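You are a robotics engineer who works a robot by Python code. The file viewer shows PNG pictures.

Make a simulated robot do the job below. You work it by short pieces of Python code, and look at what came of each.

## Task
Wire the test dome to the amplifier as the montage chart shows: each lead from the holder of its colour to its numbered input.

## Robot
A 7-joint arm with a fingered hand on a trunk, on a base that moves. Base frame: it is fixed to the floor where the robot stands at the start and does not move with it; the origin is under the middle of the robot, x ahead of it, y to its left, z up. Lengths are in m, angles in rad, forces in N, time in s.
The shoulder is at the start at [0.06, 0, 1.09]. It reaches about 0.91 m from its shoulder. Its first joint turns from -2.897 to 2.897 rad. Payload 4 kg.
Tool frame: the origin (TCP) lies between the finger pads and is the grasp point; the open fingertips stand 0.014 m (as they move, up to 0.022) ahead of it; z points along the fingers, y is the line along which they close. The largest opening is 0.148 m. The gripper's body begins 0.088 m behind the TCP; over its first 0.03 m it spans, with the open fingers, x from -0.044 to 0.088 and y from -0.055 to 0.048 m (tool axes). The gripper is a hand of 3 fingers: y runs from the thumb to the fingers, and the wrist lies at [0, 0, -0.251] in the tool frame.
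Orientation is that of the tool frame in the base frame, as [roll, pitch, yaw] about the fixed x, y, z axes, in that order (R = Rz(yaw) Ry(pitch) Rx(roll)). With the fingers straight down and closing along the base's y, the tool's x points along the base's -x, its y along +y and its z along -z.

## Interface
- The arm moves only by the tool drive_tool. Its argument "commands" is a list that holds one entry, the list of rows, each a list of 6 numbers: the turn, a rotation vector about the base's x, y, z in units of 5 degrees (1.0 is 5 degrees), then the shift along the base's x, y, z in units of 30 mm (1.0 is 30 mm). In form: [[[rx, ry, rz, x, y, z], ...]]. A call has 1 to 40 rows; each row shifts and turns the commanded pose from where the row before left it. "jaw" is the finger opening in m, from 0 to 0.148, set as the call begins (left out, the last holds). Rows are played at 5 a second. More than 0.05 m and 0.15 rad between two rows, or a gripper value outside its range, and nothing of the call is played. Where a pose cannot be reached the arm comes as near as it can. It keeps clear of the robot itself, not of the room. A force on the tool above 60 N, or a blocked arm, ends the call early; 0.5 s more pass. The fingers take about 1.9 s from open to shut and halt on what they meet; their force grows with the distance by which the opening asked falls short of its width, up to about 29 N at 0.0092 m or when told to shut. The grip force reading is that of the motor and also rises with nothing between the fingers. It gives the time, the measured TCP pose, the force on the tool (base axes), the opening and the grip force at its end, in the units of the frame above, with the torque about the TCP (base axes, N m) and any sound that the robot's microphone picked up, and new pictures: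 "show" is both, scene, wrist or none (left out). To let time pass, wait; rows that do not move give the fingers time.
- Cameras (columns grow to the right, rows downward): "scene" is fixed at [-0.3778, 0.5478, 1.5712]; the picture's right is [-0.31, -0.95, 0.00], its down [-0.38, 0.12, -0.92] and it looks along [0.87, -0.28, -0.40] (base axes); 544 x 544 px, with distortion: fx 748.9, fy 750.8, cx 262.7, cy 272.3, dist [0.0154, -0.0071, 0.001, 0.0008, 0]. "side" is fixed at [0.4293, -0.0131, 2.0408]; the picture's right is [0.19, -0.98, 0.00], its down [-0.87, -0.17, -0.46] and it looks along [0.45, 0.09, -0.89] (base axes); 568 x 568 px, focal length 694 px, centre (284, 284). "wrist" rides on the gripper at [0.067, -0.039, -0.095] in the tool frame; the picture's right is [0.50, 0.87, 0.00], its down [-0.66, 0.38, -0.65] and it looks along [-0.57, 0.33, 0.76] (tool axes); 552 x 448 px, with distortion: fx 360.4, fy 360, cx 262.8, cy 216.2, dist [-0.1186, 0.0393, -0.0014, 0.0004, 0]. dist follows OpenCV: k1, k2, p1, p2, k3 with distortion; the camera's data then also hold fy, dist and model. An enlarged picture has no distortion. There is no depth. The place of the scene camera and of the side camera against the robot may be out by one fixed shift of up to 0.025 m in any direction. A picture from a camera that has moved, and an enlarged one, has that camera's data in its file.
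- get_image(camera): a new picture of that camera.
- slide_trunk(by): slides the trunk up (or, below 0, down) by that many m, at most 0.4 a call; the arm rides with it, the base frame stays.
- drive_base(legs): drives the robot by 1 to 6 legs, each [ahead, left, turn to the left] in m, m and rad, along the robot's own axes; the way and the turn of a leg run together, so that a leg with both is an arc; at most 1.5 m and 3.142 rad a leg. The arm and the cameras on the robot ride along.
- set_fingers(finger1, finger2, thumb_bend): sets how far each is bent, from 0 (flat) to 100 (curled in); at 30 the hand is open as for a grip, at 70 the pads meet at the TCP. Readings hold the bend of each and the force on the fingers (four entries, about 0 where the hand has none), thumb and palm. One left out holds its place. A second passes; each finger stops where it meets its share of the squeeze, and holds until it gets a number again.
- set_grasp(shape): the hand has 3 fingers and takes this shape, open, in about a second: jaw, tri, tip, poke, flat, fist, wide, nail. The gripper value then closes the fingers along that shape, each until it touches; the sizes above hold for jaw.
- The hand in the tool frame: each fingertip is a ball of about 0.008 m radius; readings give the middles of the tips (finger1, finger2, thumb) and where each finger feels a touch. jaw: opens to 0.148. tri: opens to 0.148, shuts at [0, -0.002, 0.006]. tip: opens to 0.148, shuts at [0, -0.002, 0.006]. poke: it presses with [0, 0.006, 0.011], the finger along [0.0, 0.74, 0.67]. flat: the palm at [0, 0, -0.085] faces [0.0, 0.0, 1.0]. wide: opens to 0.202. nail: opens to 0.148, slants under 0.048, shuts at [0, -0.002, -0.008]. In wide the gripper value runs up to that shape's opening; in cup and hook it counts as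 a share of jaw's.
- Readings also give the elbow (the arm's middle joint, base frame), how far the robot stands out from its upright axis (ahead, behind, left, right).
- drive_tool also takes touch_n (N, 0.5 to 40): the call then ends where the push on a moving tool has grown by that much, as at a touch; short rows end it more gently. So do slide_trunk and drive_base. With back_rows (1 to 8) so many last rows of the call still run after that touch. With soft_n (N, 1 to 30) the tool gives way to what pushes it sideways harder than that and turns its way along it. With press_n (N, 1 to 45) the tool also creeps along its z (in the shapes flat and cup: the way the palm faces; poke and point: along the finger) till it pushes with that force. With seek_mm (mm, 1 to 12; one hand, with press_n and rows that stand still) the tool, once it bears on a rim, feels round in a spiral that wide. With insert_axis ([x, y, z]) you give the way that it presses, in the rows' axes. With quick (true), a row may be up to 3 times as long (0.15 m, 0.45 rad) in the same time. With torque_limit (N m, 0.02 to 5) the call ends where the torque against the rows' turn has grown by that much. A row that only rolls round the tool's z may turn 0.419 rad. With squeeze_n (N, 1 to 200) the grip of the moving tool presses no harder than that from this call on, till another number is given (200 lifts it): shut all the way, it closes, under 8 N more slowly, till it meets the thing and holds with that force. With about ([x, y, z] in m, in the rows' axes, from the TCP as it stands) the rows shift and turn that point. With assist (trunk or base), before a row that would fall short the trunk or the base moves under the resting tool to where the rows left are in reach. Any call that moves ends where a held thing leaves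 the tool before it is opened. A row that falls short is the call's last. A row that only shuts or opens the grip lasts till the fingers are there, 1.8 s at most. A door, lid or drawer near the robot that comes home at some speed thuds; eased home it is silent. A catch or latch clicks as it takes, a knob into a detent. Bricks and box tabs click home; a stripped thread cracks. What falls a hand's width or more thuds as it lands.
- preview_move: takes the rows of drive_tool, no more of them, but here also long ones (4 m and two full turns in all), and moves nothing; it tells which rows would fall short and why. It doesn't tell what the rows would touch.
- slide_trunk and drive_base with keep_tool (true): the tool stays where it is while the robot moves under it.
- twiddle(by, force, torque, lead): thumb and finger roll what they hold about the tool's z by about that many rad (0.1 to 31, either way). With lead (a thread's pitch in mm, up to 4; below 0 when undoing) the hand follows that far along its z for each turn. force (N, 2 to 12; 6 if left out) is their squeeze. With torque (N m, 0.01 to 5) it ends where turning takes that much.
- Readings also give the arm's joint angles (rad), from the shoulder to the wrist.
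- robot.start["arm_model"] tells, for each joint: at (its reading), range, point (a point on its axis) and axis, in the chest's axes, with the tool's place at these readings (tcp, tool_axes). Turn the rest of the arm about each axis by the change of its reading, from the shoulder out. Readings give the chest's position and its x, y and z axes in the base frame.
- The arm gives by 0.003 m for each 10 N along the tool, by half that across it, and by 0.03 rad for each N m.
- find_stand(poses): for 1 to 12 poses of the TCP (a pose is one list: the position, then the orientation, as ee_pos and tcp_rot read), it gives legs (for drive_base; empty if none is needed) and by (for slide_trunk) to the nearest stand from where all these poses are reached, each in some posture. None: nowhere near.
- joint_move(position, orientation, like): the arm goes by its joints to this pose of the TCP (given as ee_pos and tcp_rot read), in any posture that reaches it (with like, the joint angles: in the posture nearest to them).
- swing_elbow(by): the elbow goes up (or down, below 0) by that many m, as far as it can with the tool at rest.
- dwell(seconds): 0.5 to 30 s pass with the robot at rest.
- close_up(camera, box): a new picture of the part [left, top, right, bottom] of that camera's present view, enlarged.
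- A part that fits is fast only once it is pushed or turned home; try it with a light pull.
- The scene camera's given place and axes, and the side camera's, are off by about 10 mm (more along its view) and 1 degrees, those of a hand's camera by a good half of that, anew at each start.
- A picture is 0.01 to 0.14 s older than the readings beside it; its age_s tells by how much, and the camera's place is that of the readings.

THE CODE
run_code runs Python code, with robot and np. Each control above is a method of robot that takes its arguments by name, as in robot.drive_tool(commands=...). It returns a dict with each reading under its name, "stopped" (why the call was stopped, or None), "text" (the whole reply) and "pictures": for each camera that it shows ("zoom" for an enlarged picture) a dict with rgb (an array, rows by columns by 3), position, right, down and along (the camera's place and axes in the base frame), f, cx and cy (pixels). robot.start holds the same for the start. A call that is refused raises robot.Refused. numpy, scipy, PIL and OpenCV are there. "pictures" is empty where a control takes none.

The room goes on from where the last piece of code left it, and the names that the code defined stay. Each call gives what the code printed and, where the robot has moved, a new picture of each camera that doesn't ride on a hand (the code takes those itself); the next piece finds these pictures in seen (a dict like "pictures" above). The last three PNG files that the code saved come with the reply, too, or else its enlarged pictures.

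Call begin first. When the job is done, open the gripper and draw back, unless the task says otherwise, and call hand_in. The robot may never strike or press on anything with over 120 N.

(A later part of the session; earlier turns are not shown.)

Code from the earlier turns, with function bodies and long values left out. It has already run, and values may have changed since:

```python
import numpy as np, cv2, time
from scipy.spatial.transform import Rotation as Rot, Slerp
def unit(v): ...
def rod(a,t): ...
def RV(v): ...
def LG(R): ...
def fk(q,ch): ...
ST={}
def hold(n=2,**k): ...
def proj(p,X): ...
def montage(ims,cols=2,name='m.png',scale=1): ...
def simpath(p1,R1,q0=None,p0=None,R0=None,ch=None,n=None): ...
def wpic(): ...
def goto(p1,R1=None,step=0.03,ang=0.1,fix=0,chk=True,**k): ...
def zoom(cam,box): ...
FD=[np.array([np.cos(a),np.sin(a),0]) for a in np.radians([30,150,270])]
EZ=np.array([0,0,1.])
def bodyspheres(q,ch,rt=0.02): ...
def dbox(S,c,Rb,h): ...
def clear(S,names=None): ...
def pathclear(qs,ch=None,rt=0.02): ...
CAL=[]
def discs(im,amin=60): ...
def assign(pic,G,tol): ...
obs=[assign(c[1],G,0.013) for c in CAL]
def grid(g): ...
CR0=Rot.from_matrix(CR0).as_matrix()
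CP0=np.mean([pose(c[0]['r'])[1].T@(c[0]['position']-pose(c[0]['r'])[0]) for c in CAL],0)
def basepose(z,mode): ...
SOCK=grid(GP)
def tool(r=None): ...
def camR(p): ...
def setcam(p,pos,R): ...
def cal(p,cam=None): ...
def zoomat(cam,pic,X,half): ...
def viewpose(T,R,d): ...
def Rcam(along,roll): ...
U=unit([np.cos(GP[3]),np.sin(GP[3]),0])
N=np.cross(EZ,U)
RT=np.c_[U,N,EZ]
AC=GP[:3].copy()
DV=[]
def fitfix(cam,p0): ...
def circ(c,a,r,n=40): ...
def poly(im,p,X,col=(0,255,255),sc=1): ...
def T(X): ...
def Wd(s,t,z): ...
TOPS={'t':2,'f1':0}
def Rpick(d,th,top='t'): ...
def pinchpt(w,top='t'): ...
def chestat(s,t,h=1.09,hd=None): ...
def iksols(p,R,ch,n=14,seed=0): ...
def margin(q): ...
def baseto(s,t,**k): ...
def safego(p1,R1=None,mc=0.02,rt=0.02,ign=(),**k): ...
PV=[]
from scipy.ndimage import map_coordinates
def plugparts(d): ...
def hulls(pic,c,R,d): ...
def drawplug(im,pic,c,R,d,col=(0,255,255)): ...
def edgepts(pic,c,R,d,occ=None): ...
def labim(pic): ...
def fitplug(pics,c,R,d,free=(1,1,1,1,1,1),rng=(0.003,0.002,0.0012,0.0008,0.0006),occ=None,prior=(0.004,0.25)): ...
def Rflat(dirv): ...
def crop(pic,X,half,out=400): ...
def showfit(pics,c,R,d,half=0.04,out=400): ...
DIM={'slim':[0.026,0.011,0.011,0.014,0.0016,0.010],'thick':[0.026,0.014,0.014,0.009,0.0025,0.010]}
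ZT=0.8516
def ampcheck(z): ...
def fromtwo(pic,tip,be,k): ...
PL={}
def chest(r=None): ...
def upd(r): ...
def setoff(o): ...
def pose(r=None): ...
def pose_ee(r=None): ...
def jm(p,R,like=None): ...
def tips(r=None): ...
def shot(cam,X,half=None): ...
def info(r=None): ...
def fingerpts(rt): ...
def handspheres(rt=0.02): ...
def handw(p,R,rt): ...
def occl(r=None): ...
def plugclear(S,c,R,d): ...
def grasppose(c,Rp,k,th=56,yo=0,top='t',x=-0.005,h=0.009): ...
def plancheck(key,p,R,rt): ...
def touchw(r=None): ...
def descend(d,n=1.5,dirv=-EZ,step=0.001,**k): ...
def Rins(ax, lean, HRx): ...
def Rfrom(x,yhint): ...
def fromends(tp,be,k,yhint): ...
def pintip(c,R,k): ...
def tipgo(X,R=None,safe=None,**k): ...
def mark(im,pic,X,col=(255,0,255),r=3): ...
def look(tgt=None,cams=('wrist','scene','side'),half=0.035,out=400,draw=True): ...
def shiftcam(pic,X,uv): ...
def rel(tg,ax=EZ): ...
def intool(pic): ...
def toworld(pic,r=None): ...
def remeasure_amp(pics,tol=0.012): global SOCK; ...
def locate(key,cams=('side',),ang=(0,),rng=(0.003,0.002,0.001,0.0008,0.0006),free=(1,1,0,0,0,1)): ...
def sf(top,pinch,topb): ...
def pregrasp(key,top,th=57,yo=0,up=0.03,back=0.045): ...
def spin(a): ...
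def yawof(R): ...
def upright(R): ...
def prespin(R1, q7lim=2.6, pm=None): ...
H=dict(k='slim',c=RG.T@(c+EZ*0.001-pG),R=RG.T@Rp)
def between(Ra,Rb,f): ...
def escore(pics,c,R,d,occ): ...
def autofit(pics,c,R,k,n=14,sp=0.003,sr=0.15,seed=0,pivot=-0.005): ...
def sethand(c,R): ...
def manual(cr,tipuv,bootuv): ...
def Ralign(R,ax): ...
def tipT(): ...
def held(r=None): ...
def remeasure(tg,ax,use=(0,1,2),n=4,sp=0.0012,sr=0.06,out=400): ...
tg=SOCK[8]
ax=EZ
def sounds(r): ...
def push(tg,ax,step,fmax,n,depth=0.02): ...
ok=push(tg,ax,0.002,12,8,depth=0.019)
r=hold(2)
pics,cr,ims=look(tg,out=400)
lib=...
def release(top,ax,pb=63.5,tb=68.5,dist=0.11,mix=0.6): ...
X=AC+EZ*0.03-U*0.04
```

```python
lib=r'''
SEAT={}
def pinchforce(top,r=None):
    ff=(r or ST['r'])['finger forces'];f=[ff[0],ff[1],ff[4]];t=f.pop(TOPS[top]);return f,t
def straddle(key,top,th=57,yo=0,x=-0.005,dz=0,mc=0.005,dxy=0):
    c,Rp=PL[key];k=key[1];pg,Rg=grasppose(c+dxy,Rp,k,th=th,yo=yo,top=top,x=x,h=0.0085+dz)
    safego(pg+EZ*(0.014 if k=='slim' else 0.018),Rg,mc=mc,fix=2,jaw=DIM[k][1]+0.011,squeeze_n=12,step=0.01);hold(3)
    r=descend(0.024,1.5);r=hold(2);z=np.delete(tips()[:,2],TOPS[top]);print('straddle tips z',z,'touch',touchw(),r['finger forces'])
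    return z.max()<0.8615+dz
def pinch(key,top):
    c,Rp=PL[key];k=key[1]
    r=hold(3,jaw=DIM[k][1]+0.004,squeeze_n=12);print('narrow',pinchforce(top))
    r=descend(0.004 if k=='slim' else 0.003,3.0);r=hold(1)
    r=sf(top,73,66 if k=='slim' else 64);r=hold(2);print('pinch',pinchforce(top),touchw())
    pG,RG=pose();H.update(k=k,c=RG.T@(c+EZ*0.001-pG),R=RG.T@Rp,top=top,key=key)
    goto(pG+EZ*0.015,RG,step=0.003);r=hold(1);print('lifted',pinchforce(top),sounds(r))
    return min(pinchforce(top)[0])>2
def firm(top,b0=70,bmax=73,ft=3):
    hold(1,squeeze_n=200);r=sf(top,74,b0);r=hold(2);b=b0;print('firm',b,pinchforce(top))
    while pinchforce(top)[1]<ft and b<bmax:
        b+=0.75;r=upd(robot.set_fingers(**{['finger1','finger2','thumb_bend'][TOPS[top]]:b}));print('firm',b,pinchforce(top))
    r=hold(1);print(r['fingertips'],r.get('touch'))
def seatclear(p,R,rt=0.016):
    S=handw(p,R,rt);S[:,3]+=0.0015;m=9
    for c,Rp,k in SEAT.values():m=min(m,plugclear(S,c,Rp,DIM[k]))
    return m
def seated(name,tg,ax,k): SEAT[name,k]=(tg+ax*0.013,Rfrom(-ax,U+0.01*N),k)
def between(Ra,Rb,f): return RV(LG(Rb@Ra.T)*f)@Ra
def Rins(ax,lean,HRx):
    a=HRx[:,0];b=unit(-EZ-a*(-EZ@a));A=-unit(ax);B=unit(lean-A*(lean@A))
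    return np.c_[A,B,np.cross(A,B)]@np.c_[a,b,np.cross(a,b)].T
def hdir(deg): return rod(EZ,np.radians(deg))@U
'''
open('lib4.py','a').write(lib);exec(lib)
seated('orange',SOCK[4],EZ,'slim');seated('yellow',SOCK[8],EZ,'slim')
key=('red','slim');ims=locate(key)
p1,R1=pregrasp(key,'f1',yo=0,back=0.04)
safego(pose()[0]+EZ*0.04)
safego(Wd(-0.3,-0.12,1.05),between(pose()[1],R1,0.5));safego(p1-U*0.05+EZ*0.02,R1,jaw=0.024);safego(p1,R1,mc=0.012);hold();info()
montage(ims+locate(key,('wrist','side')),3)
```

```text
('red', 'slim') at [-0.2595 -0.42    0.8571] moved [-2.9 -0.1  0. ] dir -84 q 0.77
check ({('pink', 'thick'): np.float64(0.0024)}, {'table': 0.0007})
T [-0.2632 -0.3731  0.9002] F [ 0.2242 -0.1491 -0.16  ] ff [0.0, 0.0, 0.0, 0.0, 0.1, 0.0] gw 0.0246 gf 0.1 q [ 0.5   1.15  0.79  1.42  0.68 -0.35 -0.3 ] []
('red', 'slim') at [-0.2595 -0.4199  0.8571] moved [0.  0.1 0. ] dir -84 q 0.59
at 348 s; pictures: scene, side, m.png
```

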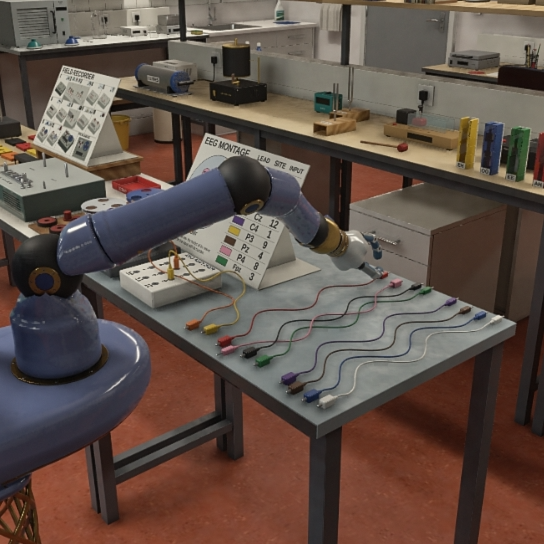

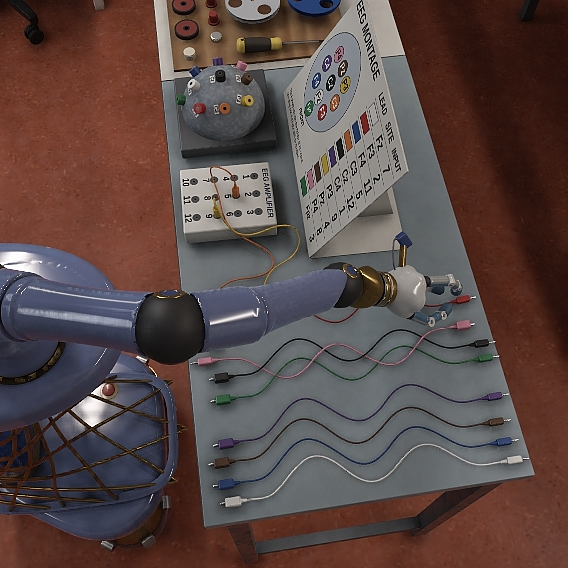

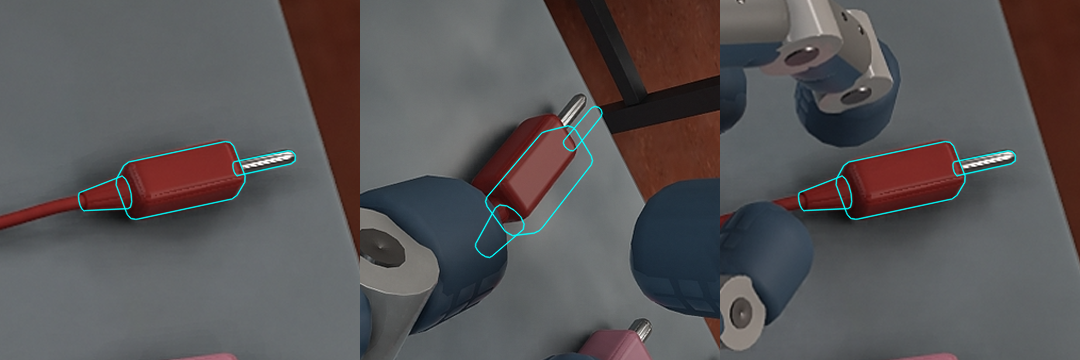

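```python
r=ST['r'];w=robot.get_image(camera='wrist')['pictures']['wrist']
p,R=tool();pe,Re=pose_ee()
print('ee-fk',RT.T@(pe+r['off']-p)*1000,RT.T@LG(Re@R.T)*1000)
print('cam-fk',RT.T@(w['position']+r['off']-(p+R@CP0))*1000,RT.T@LG(camR(w)@(R@CR0).T)*1000)
print(r['chest position'],r['chest axes'],r['robot x, y, heading'])
for pic in [c_[0] for c_ in CAL]+[d_[0] for d_ in DV]+[v[0] for v in PV]:
    rr=pic['r'];p,R=fk(np.array(rr['joint angles']),chest(dict(rr,off=0)))[:2];pe,Re=pose_ee(rr);print((RT.T@(pe-p)*1000).round(1),(RT.T@LG(Re@R.T)*1000).round(1),rr['joint angles'])
c,Rp=PL[key];wz=shot('wrist',c)
c1,R1,q=fitplug([wz],c+U*0.004,Rp,DIM['slim'],free=(1,1,0,0,0,1),occ=occl());print(RT.T@(c1-c),q)
montage(showfit([wz],c1,R1,DIM['slim']))
```

```text
ee-fk [-2.7551  0.2072 -0.1821] [ 0.1954 -1.5053 -1.8603]
cam-fk [-1.8899 -1.7191  0.949 ] [-0.5572  0.5223 -1.5493]
[0.7516, 0.5677, 1.0915] [[0.3185, -0.9479, -0.0001], [0.9479, 0.3185, 0.0], [0.0001, -0.0001, 1.0]] [0.7499, 0.5693, -1.248]
[-0.9  0.  -1.3] [ 0.5  1.3 -2. ] [-0.271, 0.747, -0.246, 1.246, -0.124, 1.817, -1.477]
[-1.1 -0.7 -1. ] [-0.1 -0.8 -0.9] [-0.639, 0.236, -0.197, 2.091, -0.668, 1.185, -1.176]
[-0.9 -0.  -0.6] [ 1.  -1.1 -1.2] [-0.288, 0.031, -0.351, 2.201, -0.325, 0.581, -2.74]
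[-1.2 -1.6 -0.9] [ 0.7  0.4 -0.3] [-0.192, -0.209, -0.321, 2.459, -0.485, 0.471, -2.211]
[-1.  -0.5 -1. ] [ 1.  -0.8  3.2] [-0.197, -0.009, 0.267, 2.396, -0.703, 0.939, -0.614]
[-3.3 -0.6 -2.2] [-0.6  2.1 -0.6] [-0.063, 0.267, 0.159, 1.862, -0.108, 1.281, -0.396]
[-1.6 -0.7 -1.5] [-2.2 -0.8 -1.4] [0.07, 0.485, 0.007, 1.525, 0.307, 1.503, -0.047]
[-1.1 -0.8 -1.7] [-1.   2.1  3.5] [0.225, 0.431, 0.188, 1.752, -0.033, 1.306, -1.239]
[ 0.1 -0.4 -0.3] [-1.6  2.3  0.5] [0.297, 0.051, 0.293, 1.976, -0.07, 1.075, -2.147]
[0.1 1.9 0. ] [-0.9  1.9  1.9] [0.026, 0.129, 0.442, 1.915, -0.354, 1.316, -1.08]
[ 1.1  1.4 -0.2] [1.3 0.8 1.2] [-0.012, -0.068, 0.466, 2.218, -0.305, 0.995, -0.531]
[ 0.3  1.1 -0.9] [-2.  -0.4 -0.2] [-0.103, 0.257, 0.463, 1.773, -0.208, 1.342, 0.187]
[ 0.3  1.9 -1.9] [1.1 1.5 0.9] [-0.007, 0.696, 0.44, 1.143, -0.101, 1.93, -0.171]
[ 1.7  1.5 -0.4] [ 1.3 -0.2  2.5] [0.159, 1.084, 0.375, 0.787, -0.635, 1.045, -1.721]
[-0.4  1.   0.4] [ 1.7  0.1 -0.8] [0.112, 0.546, 0.33, 1.789, -0.374, 1.539, -1.187]
[-0.  -0.6  0.6] [-0.4  1.3  0.7] [0.546, 0.119, 0.414, 2.293, -0.311, 0.749, -2.372]
[0.004 0.    0.   ] nan
at 348 s; pictures: m.png
```

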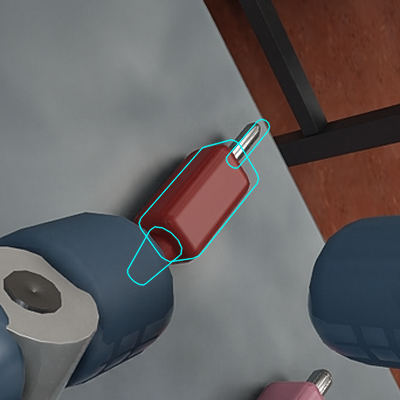

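```python
lib=r'''
def chest(r=None):
    r=r or ST['r']
    if 'chf' in r:return r['chf']
    return np.array(r['chest position'],float)+r.get('off',0),Rot.from_matrix(np.array(r['chest axes']).T).as_matrix()
def freeze(r,off=0):
    Rc=np.array(r['chest axes']).T;ST['ch']=(np.array(r['chest position'],float)+off,rod(EZ,np.arctan2(Rc[1,0],Rc[0,0])));r['chf']=ST['ch']
LOG=[]
def upd(r):
    if 'ee_pos' in r:
        c=np.array(r['chest position']);c0,R0=ST['ch'];Rc=np.array(r['chest axes']).T
        if np.linalg.norm((c-c0)[:2])>0.008 or abs(np.arctan2(Rc[1,0],Rc[0,0])-yawof(R0))>0.008:freeze(r)
        elif abs(c[2]-c0[2])>0.0025:ST['ch']=(np.r_[c0[:2],c[2]],R0)
        r['chf']=ST['ch'];r['off']=np.zeros(3);ST['r']=r;LOG.append({k:v for k,v in r.items() if k not in('pictures','text')})
    return r
def occl(r=None):
    r=r or ST['r'];p,R=tool(r);H_=handw(p,R,np.linalg.norm(np.array(r['fingertips'])[:,:2],axis=1));H_[:,3]+=0.002
    # shift the finger spheres by each tip's sideways give
    ft=np.array(r['fingertips'])
    for i in range(3):
        d=ft[i]-(FD[i]*np.linalg.norm(ft[i,:2])+EZ*0.006);H_[18*i:18*i+10,:3]+=R@d
    return H_
'''
open('lib4.py','a').write(lib);exec(lib)
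src=open('lib4.py').read().replace("        for s in occ:\n","        for s in occ:\n            if np.linalg.norm(s[:3]-o)<s[3]+0.02:continue\n").replace("ok&=~((ds<s[3]+0.001)&(tt<dd+0.002))","ok&=~((ds<s[3]+0.0005)&(tt<dd+0.002)&(tt>0))")
open('lib4.py','w').write(src)
i=src.index('def edgepts');j=src.index('def labim');exec(src[i:j])
r=ST['r'];r['chest position']=[0.7502,0.5671,1.0913];freeze(r,RT@[0.001,0.001,0]);r['off']=np.zeros(3)
PL[key]=(PL[key][0]+U*0.002,PL[key][1])
montage(locate(key,('wrist',)))
```

```text
('red', 'slim') at [-0.2575 -0.4176  0.8571] moved [0.  2.3 0. ] dir -83 q 0.98
at 348 s; pictures: m.png
```

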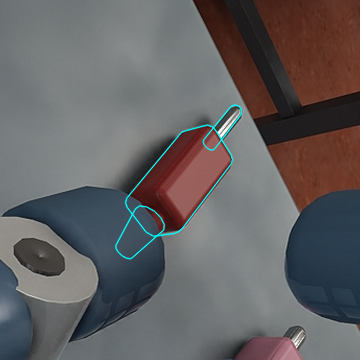

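```python
if straddle(key,'f1',yo=-2):
    if pinch(key,'f1'):firm('f1')
pics,cr,ims=look(None,out=400);montage(ims,3)
```

```text
straddle tips z [0.859  0.8597] touch [None, None, array([-0.2434, -0.415 ,  0.8502])] [0.1, 0.0, 0.1, 0.0, 1.0, 0.1]
narrow ([2.8, 2.5], 0.0)
pinch ([4.6, 6.4], 0.0) [None, array([-0.2654, -0.4159,  0.8595]), array([-0.2517, -0.415 ,  0.8568])]
lifted ([4.1, 4.2], 0.0) 
firm 70 ([13.1, 13.2], 0.9)
firm 70.75 ([12.8, 13.1], 1.3)
firm 71.5 ([12.7, 12.7], 3.1)
[[0.008, 0.0039, 0.0077], [-0.0086, 0.012, 0.007], [0.0007, -0.0092, 0.0057]] [None, [-0.0069, 0.0068, 0.0053], [-0.0019, -0.0043, 0.0057]]
at 368 s; pictures: scene, side, m.png
```

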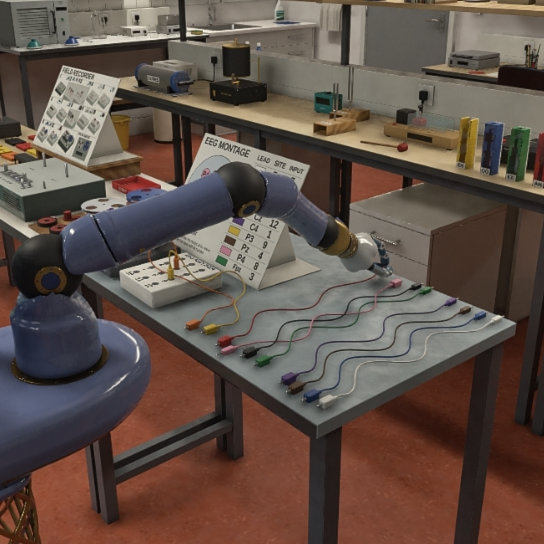

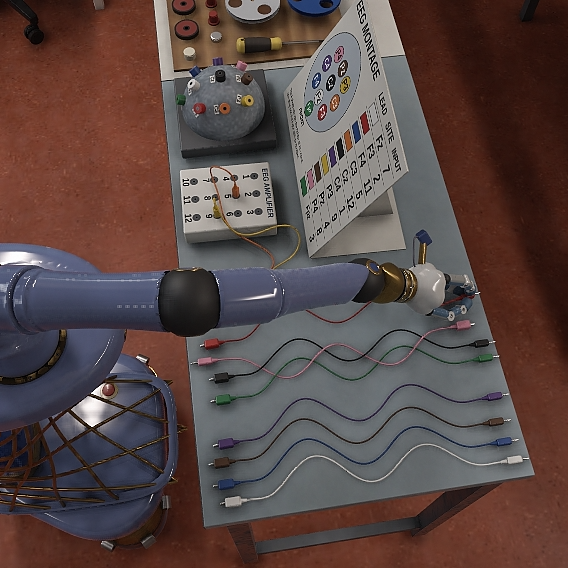

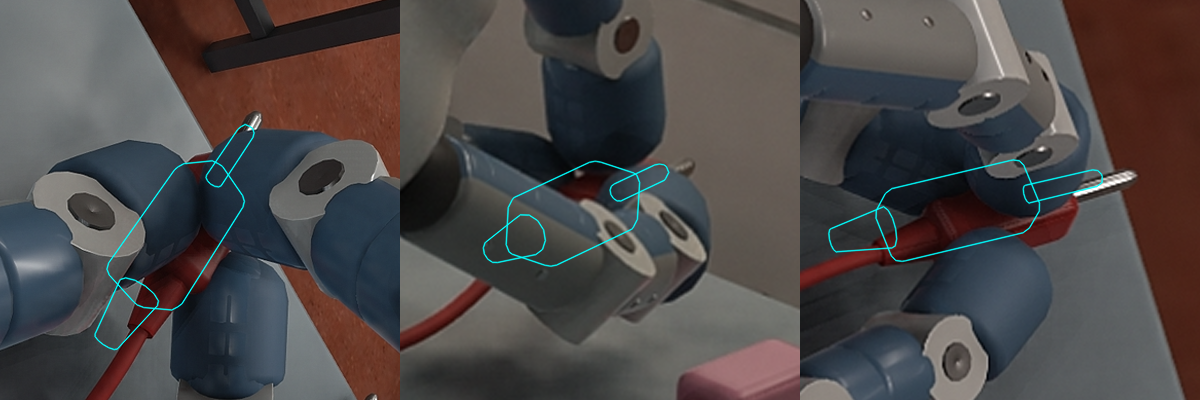

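```python
HDEF={'f1':(np.array([-0.006,0.002,0.014]),Rfrom(np.array([0.51,0.17,0.84]),np.array([0.4,-0.9,0])))}
H['c'],H['R']=HDEF['f1']
tg=SOCK[1];ax=EZ
def leanscan(tg,ax,degs,dirf=hdir):
    for dg in degs:
        R=Rins(ax,dirf(dg),H['R']);p=tg-ax*DIM[H['k']][3]-R@tipT();qs,e=simpath(p,R);cl=clear(bodyspheres(qs[-1],chest(),0.013))
        print(dg,'seat %.4f'%seatclear(p,R),'ik %.3f'%e,qs[-1].round(2),{k:round(v,3) for k,v in cl.items() if v<0.03})
R2=Rins(EZ,hdir(-15),H['R']);p,R=pose()
safego(p+EZ*0.07+N*0.03-U*0.03,R,mc=0.01)
safego(Wd(-0.3,-0.17,1.0),between(R,R2,0.55),mc=0.03)
safego(Wd(-0.11,-0.07,1.0),R2,mc=0.025);r=hold(3);info();print(r['fingertips'])
montage(remeasure(tg,ax,n=10,sp=0.003,sr=0.12),3)
leanscan(tg,ax,[15,0,-15,-30,-45])
```

```text
T [-0.1092 -0.0694  0.9991] F [-0.1675  0.0668 -0.11  ] ff [0.3, 12.0, 0.0, 0.0, 12.0, 0.1] gw 0.0002 gf 12.5 q [-0.95  0.88 -0.74  1.23  0.08  1.54  0.25] []
[[0.0061, 0.0035, 0.0047], [-0.008, 0.011, 0.007], [0.0005, -0.0081, 0.0061]]
hand c [-0.0045  0.0008  0.0138] x [0.5022 0.1742 0.847 ] alpha 32.1
fit (0.61, 0.88) rel (array([-118.8,  -12.3,   66.8]), 66.8, 0.7)
15 seat -0.0050 ik 0.000 [-1.15  0.97 -0.62  1.27 -0.    1.26  0.11] {'amp': 0.003}
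0 seat -0.0023 ik 0.000 [-1.07  1.06 -0.63  1.08  0.1   1.46  0.26] {'amp': 0.003, 'dome': 0.03}
-15 seat 0.0035 ik 0.000 [-0.97  1.15 -0.64  0.88  0.21  1.65  0.44] {'amp': 0.003, 'dome': 0.019}
-30 seat 0.0099 ik 0.000 [-0.87  1.24 -0.65  0.68  0.32  1.82  0.65] {'amp': 0.003, 'dome': 0.022}
-45 seat 0.0161 ik 0.000 [-0.75  1.3  -0.61  0.51  0.41  1.95  0.9 ] {'amp': 0.003}
at 374 s; pictures: scene, side, m.png
```

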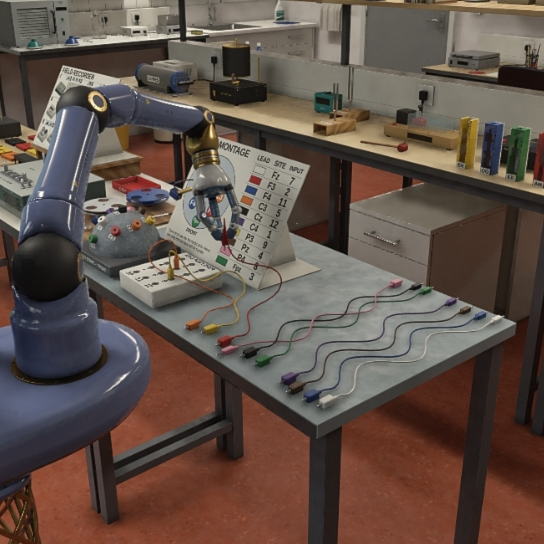

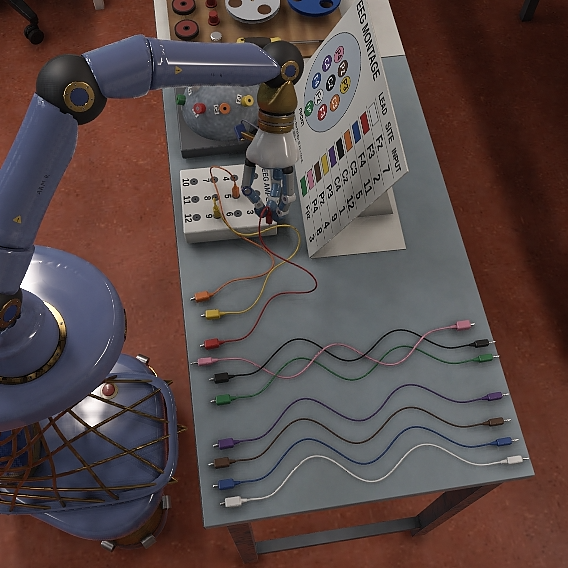

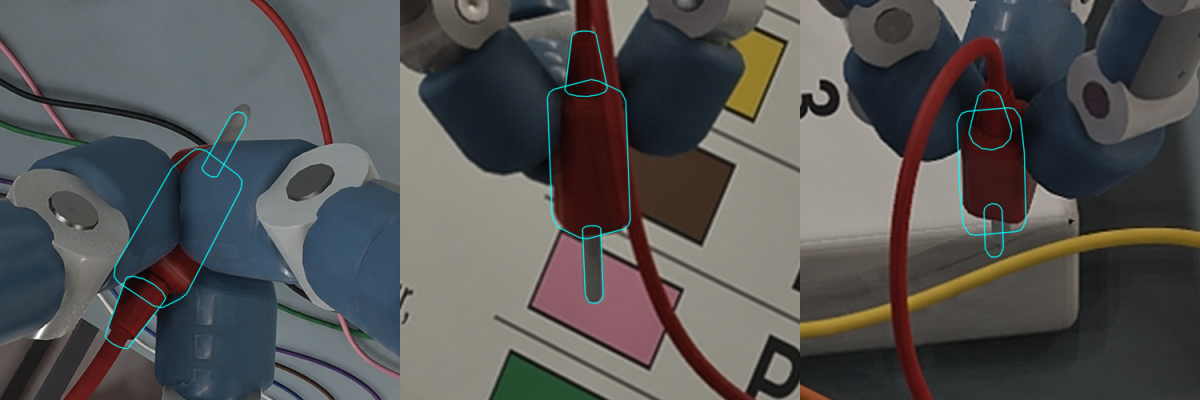

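```python
print(np.mean([v[2]*((SOCK[i]-c_[1]['position'])@c_[1]['along'])/c_[1]['f'] for c_,ob in zip(CAL,obs) for i,v in ob.items()]))
lib=r'''
def circ(c,a,r,n=40):
    e1=unit(np.cross(a,[0.3,0.5,0.1]));e2=np.cross(a,e1);t=np.linspace(0,2*np.pi,n)[:,None];return c+r*(np.cos(t)*e1+np.sin(t)*e2)
def poly(im,p,X,col=(0,255,255)):
    cv2.polylines(im,[np.round(proj(p,X)*16).astype(np.int32)],False,col,1,cv2.LINE_AA,4)
def anchor(pic,tg,ax,radii,rng=0.0045):
    sc=pic['f']/((tg-pic['position'])@pic['along']);L=labim(pic);occ=occl();o=pic['position']
    c_,R_=held();occ=np.vstack([occ,[[*(c_+R_[:,0]*s),DIM[H['k']][1]*0.7] for s in(-0.008,0,0.008)]])
    A=[];B=[]
    for r_ in radii:
        X=circ(tg,ax,r_,61)[:-1];v=X-o;dd=np.linalg.norm(v,axis=1);v/=dd[:,None];ok=np.ones(len(X),bool)
        for s in occ:
            if np.linalg.norm(s[:3]-o)<s[3]+0.02:continue
            tt=v@(s[:3]-o);ok&=~((np.linalg.norm(o+v*tt[:,None]-s[:3],axis=1)<s[3])&(tt<dd)&(tt>0))
        u=proj(pic,X);t=np.roll(u,-1,0)-np.roll(u,1,0);n=np.c_[t[:,1],-t[:,0]];n/=np.linalg.norm(n,axis=1)[:,None]
        A.append((u+n*0.0003*sc)[ok]);B.append((u-n*0.0003*sc)[ok])
    A=np.vstack(A);B=np.vstack(B)
    if len(A)<12:return pic,None
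    m=int(rng*sc);g=np.arange(-m,m+1);G=np.stack(np.meshgrid(g,g),-1).reshape(-1,1,2)
    f=lambda P:np.stack([map_coordinates(L[...,i],[P[...,1],P[...,0]],order=1,mode='nearest') for i in range(3)],-1)
    s=np.tanh(np.linalg.norm(f(A+G)-f(B+G),axis=2)/10).mean(1);d=G[s.argmax(),0]
    if s.max()<0.5:return pic,None
    o=dict(pic);o['cx']=pic['cx']+d[0];o['cy']=pic['cy']+d[1];return o,((d/sc*1000).round(1).tolist(),round(float(s.max()),2),len(A))
def remeasure(tg,ax,use=(0,1,2),n=4,sp=0.0012,sr=0.06,out=400,anc=False):
    pics,cr,_=look(None,out=500);radii=(0.008,) if H['k']=='slim' else (0.0098,0.003)
    if anc:
        a=[anchor(o,tg,ax,radii) for o in cr];cr=[x[0] for x in a];print('anchor',[x[1] for x in a])
    c_,R_,q=autofit([cr[i] for i in use],*held(),H['k'],n=n,sp=sp,sr=sr);sethand(c_,R_);print('fit',q,'rel',rel(tg,ax))
    ims=[]
    for o in cr:
        im=o['rgb'].copy();drawplug(im,o,c_,R_,DIM[H['k']]);mark(im,o,tg);poly(im,o,circ(tg,ax,radii[0]),(255,0,255));ims.append(cv2.resize(im,(out,out),interpolation=cv2.INTER_AREA))
    ST['cr']=cr
    return ims
'''
open('lib4.py','a').write(lib);exec(lib)
R4=Rins(ax,hdir(-22),H['R'])
tipgo(tg+ax*0.05,R4,safe=0.012);tipgo(tg+ax*0.006,R4,fix=1,step=0.008);hold(2);info()
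montage(remeasure(tg,ax,out=500,anc=True),3)
```

```text
0.016346184567771177
T [ 0.009  -0.058   0.9387] F [ 0.1108  0.0472 -0.44  ] ff [0.4, 12.0, 0.0, 0.0, 12.0, 0.0] gw 0.0002 gf 12.1 q [-0.92  1.16 -0.63  0.78  0.23  1.76  0.54] []
anchor [([-0.9, -0.2], 0.94, 60), ([0.0, 0.0], 0.91, 60), ([0.0, 0.3], 0.98, 57)]
hand c [-0.0031  0.0016  0.0136] x [0.5049 0.1816 0.8439] alpha 32.4
fit (0.77, 0.89) rel (array([ 1.6, -0.6,  5.5]), 5.5, 0.7)
at 378 s; pictures: scene, side, m.png
```

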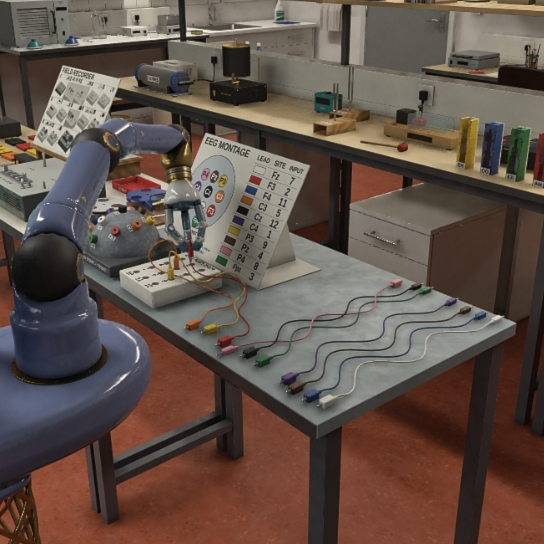

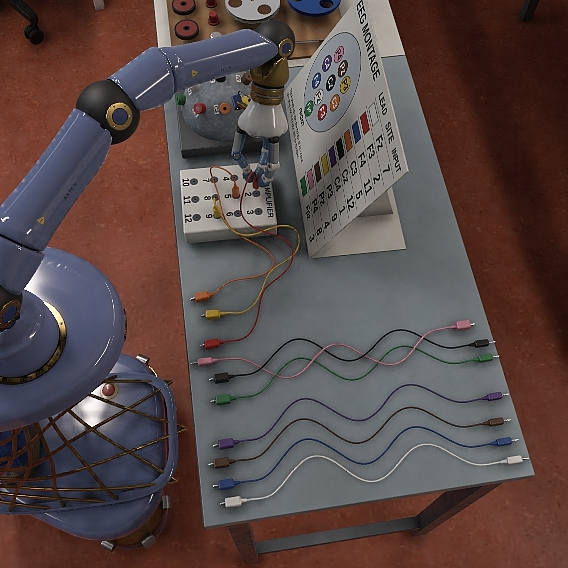

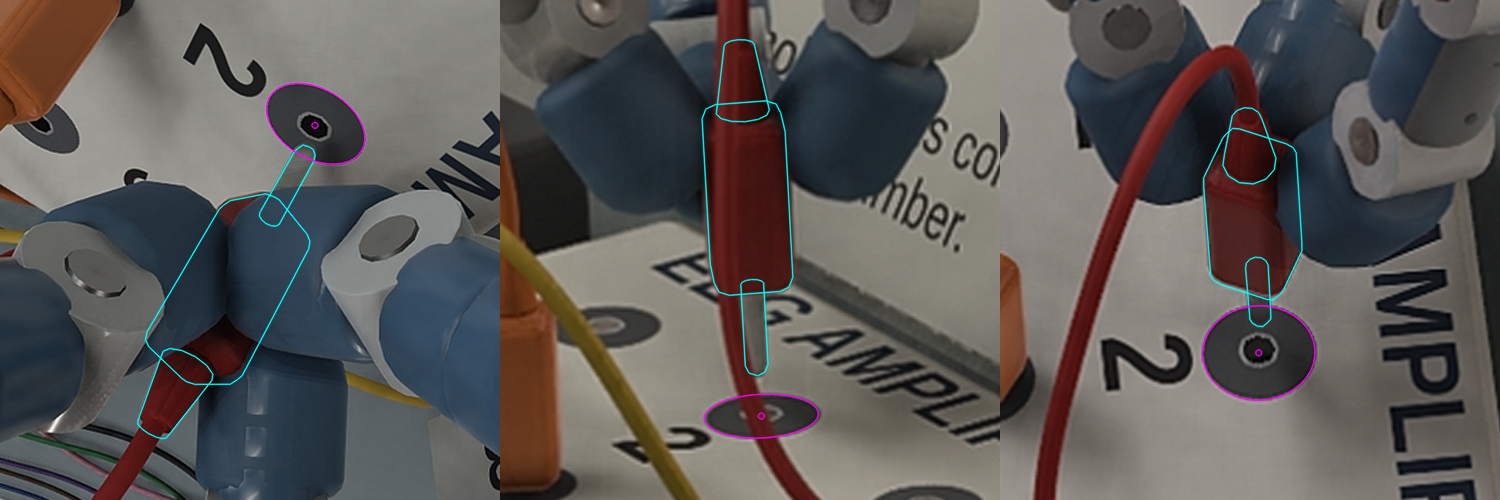

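```python
lib=r'''
def insert(tg,ax,fmax=13):
    tipgo(tg+ax*0.002,Ralign(pose()[1],ax),fix=1,step=0.002);print(rel(tg,ax))
    pl=DIM[H['k']][3]
    for i in range(4):
        if push(tg,ax,0.002,5,1):return True
        F=np.array(ST['r']['wrist_force'])@ax
        if rel(tg,ax)[1]<-3.5:break
        if F>4.5:print('MISS?');return False
    return push(tg,ax,0.002,fmax,10,depth=pl+0.004)
'''
open('lib4.py','a').write(lib);exec(lib)
ok=insert(tg,ax);print(ok)
pics,cr,ims=look(tg,out=400)
if ok:
    release('f1',ax);seated('red',tg,ax,'slim');del PL['red','slim']
    X=AC+EZ*0.03-U*0.04;ims+=[cv2.resize(s_['rgb'],(400,400),interpolation=cv2.INTER_AREA) for s_ in (shot('scene',X,70),shot('side',X,80))]
montage(ims,3)
```

```text
(array([-0.8, -0.6,  2.1]), 2.1, 0.3)
(array([-0.8, -0.4,  1.3]), 1.3, 0.3) Fax -0.8 lat 0.9 0.3 12.1 12.1  
(array([ 0.1, -0.7, -0.7]), -0.7, 0.2) Fax -0.6 lat 1.1 0.4 12.0 12.0  
(array([-0.5, -0.6, -3.7]), -3.7, 0.1) Fax 1.6 lat 0.6 0.5 12.0 12.7  
(array([ 0.6, -1.3, -4.2]), -4.2, 0.3) Fax 1.4 lat 1.3 0.5 12.3 12.6  
(array([-0.2,  0.1, -7.1]), -7.1, 0.2) Fax 2.6 lat 1.0 0.5 12.4 12.5  
(array([ 0. , -0.8, -7.7]), -7.7, 0.3) Fax 2.7 lat 1.3 0.6 12.4 12.8  
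(array([ -0.3,  -0.5, -10.3]), -10.3, 0.3) Fax 6.5 lat 0.5 0.7 13.2 13.1  
(array([ -0.3,  -1.3, -10.6]), -10.6, 0.3) Fax 7.1 lat 0.4 0.9 13.2 14.0  
(array([  0.1,  -0.9, -13.9]), -13.9, 0.2) Fax 6.5 lat 2.1 0.9 13.1 13.9 snap 
True
opened [-0.6643 -0.0935  0.3   ] [0.1, 0.1, 0.0, 0.1, 0.1, 0.0]
up None [0.3487 0.4104 0.5   ] 
up None [-0.063   0.1266  0.6   ]
at 395 s; pictures: scene, side, m.png
```

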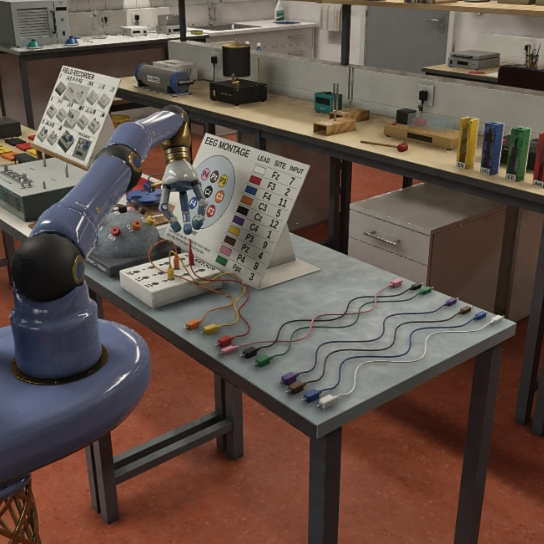

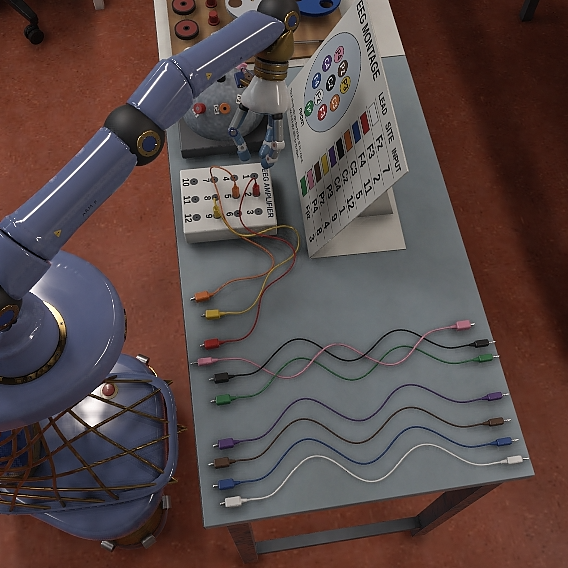

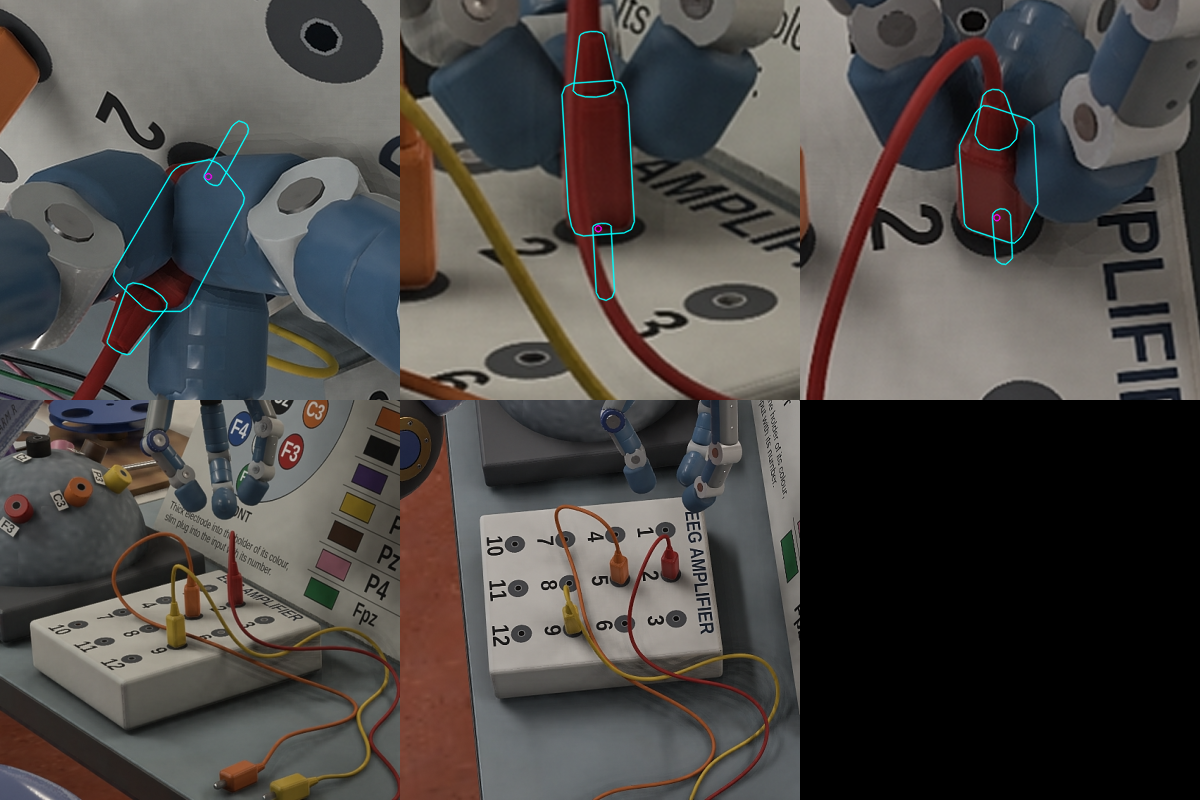

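```python
montage([zoom('side',[245,315,345,415]),zoom('side',[345,305,445,405])],2)
```

```text
at 395 s; pictures: m.png
```

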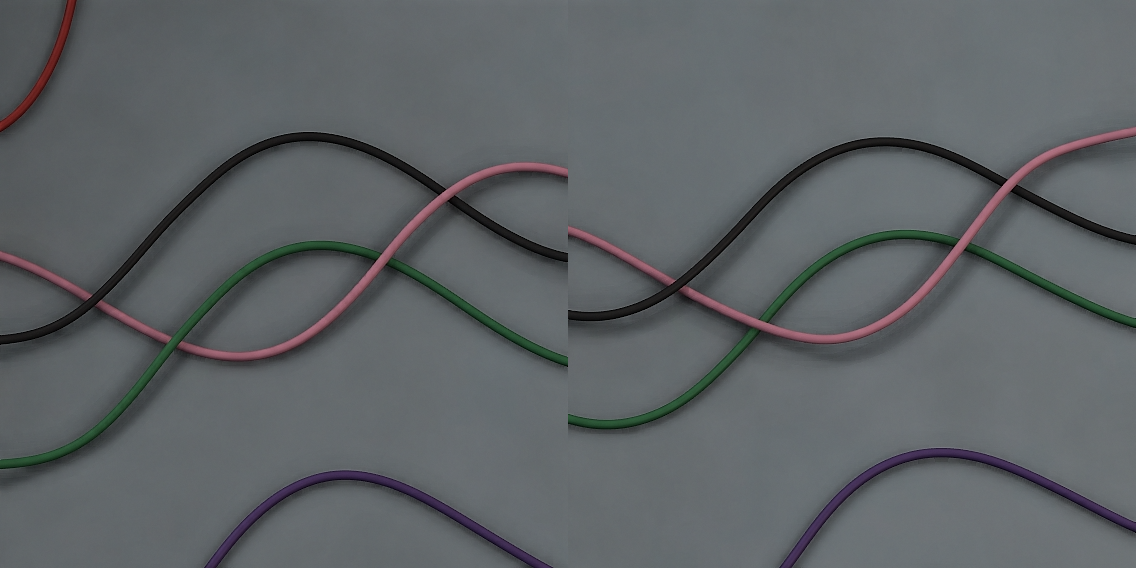

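```python
key=('pink','thick');ims=locate(key)
p1,R1=pregrasp(key,'f1',yo=0,back=0.04)
safego(pose()[0]+EZ*0.04+N*0.03)
safego(Wd(-0.3,-0.12,1.06),between(pose()[1],R1,0.5));safego(p1+EZ*0.03,R1,jaw=0.026);safego(p1,R1,mc=0.012);hold();info()
montage(ims+locate(key,('wrist',)),3)
```

```text
('pink', 'thick') at [-0.3118 -0.4072  0.8586] moved [ 0.2 -0.3  0. ] dir -89 q 0.75
check ({}, {'table': 0.0014})
T [-0.3117 -0.3615  0.902 ] F [-0.0093  0.098  -0.25  ] ff [0.0, 0.0, 0.0, 0.1, 0.0, 0.0] gw 0.0255 gf 0.1 q [ 0.43  1.03  0.55  1.48  0.46 -0.33  0.15] []
('pink', 'thick') at [-0.3103 -0.4041  0.8586] moved [1.5 3.2 0. ] dir -88 q 0.91
at 402 s; pictures: scene, side, m.png
```

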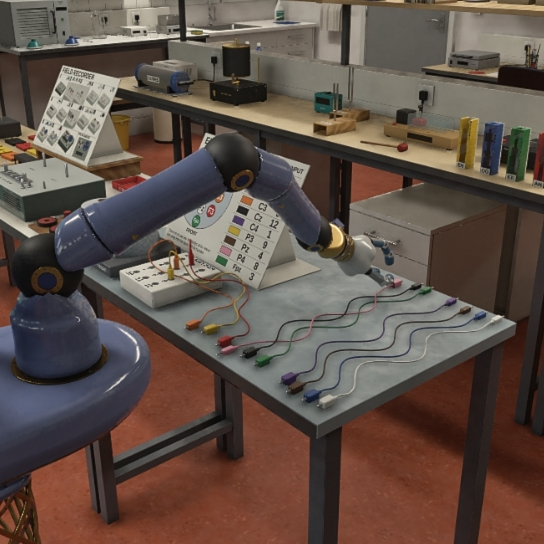

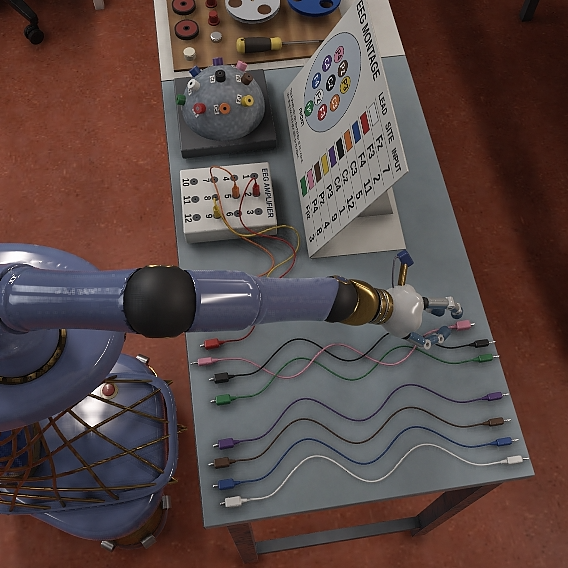

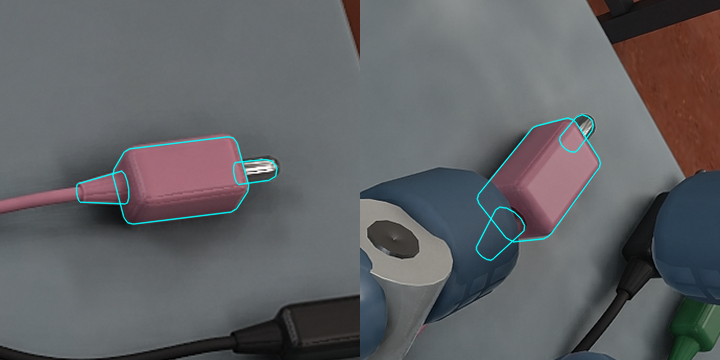

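```python
lib=r'''
def setdown(key,top):
    r=descend(0.035,1.5);r=hold(1);c,R=held();print('down',T(c),touchw())
    r=sf(top,62,62);c[2]=ZT+DIM[key[1]][2]/2;PL[key]=(c,Rflat(R[:,0]))
    goto(pose()[0]+EZ*0.04,step=0.008)
def heldgo(X,R=None,**k):
    R=pose()[1] if R is None else R
    return safego(X-R@H['c'],R,**k)
'''
open('lib4.py','a').write(lib);exec(lib)
if straddle(key,'f1',x=-0.002) and pinch(key,'f1'):
    R=pose()[1];heldgo(held()[0]+EZ*0.025+N*0.01,R,mc=0.01)
    R2=rod(EZ,np.radians(-10))@R
    heldgo(Wd(-0.415,-0.405,ZT+0.05),R2,mc=0.01,step=0.015);heldgo(Wd(-0.415,-0.405,ZT+0.025),R2,mc=0.005,step=0.01)
    setdown(key,'f1');goto(pose()[0]+EZ*0.07+N*0.03)
montage([zoom('side',[380,300,530,450])])
```

```text
straddle tips z [0.8585 0.8587] touch [None, None, array([-0.2914, -0.4051,  0.8484])] [0.0, 0.1, 0.0, 0.0, 1.6, 0.0]
narrow ([1.7, 1.6], 0.0)
pinch ([3.6, 4.3], 0.0) [None, array([-0.3191, -0.4037,  0.8596]), array([-0.304 , -0.4034,  0.8575])]
lifted ([3.5, 3.4], 0.1) 
down [-0.414  -0.4056  0.8596] [None, array([-0.4227, -0.4029,  0.8586]), array([-0.4079, -0.4059,  0.8576])]
STOP: stopped in row 3: the held thing left the tool; the commanded pose is now the measured one
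at 430 s; pictures: scene, side, m.png
```

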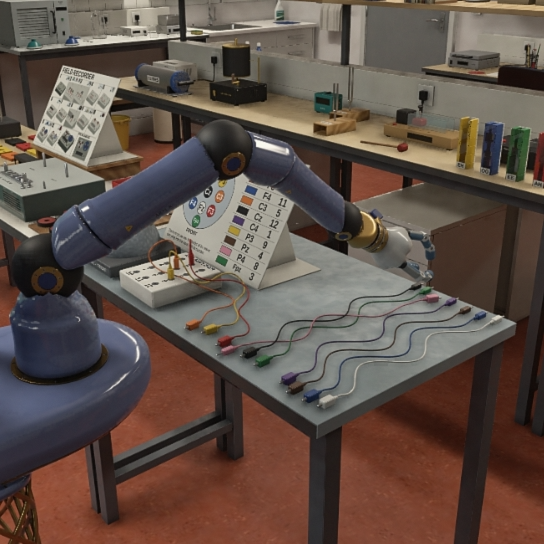

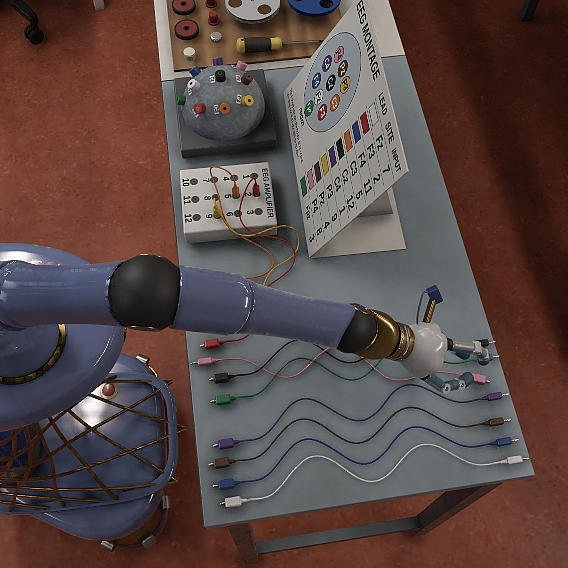

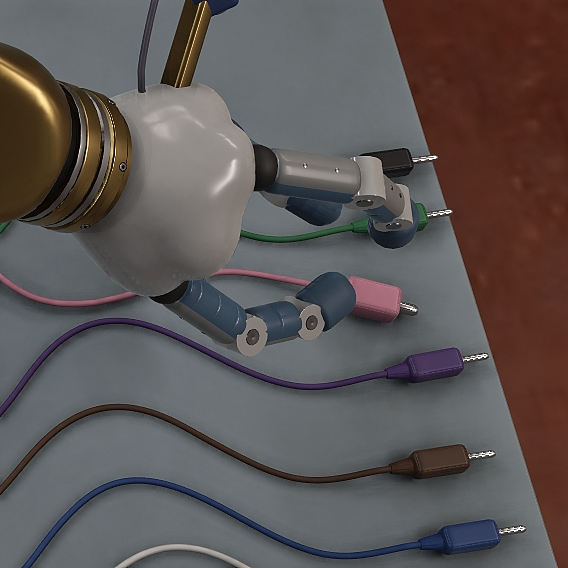

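```python
src='''
def setdown(key,top):
    r=descend(0.035,1.5);r=hold(1);c,R=held();print('down',T(c),touchw())
    r=hold(4,jaw=DIM[key[1]][1]+0.012);c[2]=ZT+DIM[key[1]][2]/2;PL[key]=(c,Rflat(R[:,0]))
    goto(pose()[0]+EZ*0.04,step=0.008)
'''
exec(src);open('lib4.py','a').write(src)
key=('black','thick');ims=locate(key)+locate(('green','thick'))+locate(('pink','slim'))
c,Rp=PL[key]
for top in ['f1','t']:
  for yo in [0,-10]:
    pg,Rg=grasppose(c,Rp,'thick',th=57,yo=yo,top=top,x=-0.004);print(top,yo,plancheck(key,pg,Rg,0.021))
    so=sorted(iksols(pg,Rg,chest()),key=lambda q:abs(q[2])+abs(q[4]))
    for q in so[:2]:print('   ',q.round(2),{k:v for k,v in pathclear([q]).items() if v<0.04})
montage(ims,3)
```

```text
('black', 'thick') at [-0.3588  0.045   0.8586] moved [0.1 0.4 0. ] dir 93 q 0.93
('green', 'thick') at [-0.3993  0.045   0.8586] moved [-0.4  0.5  0. ] dir 93 q 0.76
('pink', 'slim') at [-0.3243  0.0712  0.8571] moved [-0.   0.4  0. ] dir 92 q 0.75
f1 0 ({('pink', 'slim'): np.float64(0.0075), ('green', 'thick'): np.float64(-0.0001)}, {'table': 0.0011})
    [ 0.07  1.06 -0.1   1.35 -0.09  1.71 -2.27] {'table': 0.001}
    [ 0.04  1.07 -0.15  1.35 -0.06  1.71 -2.3 ] {'table': 0.001}
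f1 -10 ({('pink', 'slim'): np.float64(0.0095), ('green', 'thick'): np.float64(-0.0046)}, {'table': 0.0011})
    [ 0.15  1.07 -0.08  1.32 -0.01  1.74 -2.19] {'table': 0.001}
    [ 0.24  1.07  0.06  1.32 -0.1   1.74 -2.11] {'table': 0.001}
t 0 ({('pink', 'slim'): np.float64(0.0075), ('green', 'thick'): np.float64(-0.0001)}, {'table': 0.0011})
    [ 0.11  1.06 -0.04  1.35 -0.13  1.71 -0.14] {'table': 0.001}
    [ 0.06  1.06 -0.11  1.35 -0.09  1.71 -0.18] {'table': 0.001}
t -10 ({('pink', 'slim'): np.float64(0.0095), ('green', 'thick'): np.float64(-0.0046)}, {'table': 0.0011})
    [ 0.16  1.07 -0.07  1.33 -0.02  1.74 -0.09] {'table': 0.002}
    [ 0.21  1.07  0.02  1.32 -0.07  1.74 -0.04] {'table': 0.001}
at 430 s; pictures: m.png
```

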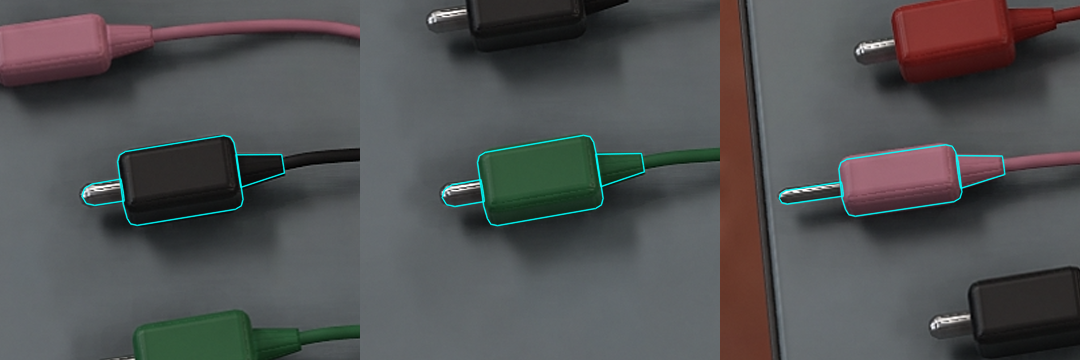

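```python
p1,R1=pregrasp(key,'f1',th=40,yo=6,back=0.035)
prespin(R1,pm=Wd(-0.36,-0.1,1.0));info()
safego(p1+EZ*0.03,R1,jaw=0.026);safego(p1,R1,mc=0.012);hold();info()
montage(locate(key,('wrist',)),3)
```

```text
check ({('pink', 'slim'): np.float64(0.0074), ('green', 'thick'): np.float64(0.0042)}, {'table': 0.0016})
T [-0.3594 -0.0996  0.9986] F [ 1.0123  0.1877 -0.7   ] ff [0.0, 0.0, 0.0, 0.0, 0.0, 0.0] gw 0.0242 gf 0.1 q [ 0.25  0.47  0.1   1.61 -0.04  1.05 -2.4 ] []
T [-0.3584  0.007   0.9007] F [ 0.0558 -0.5251  0.11  ] ff [0.1, 0.0, 0.1, 0.1, 0.0, 0.1] gw 0.0256 gf 0.1 q [ 0.12  0.84  0.01  1.49 -0.18  1.49 -2.28] []
('black', 'thick') at [-0.3613  0.0434  0.8586] moved [-2.6 -1.6  0. ] dir 93 q 0.86
at 441 s; pictures: scene, side, m.png
```

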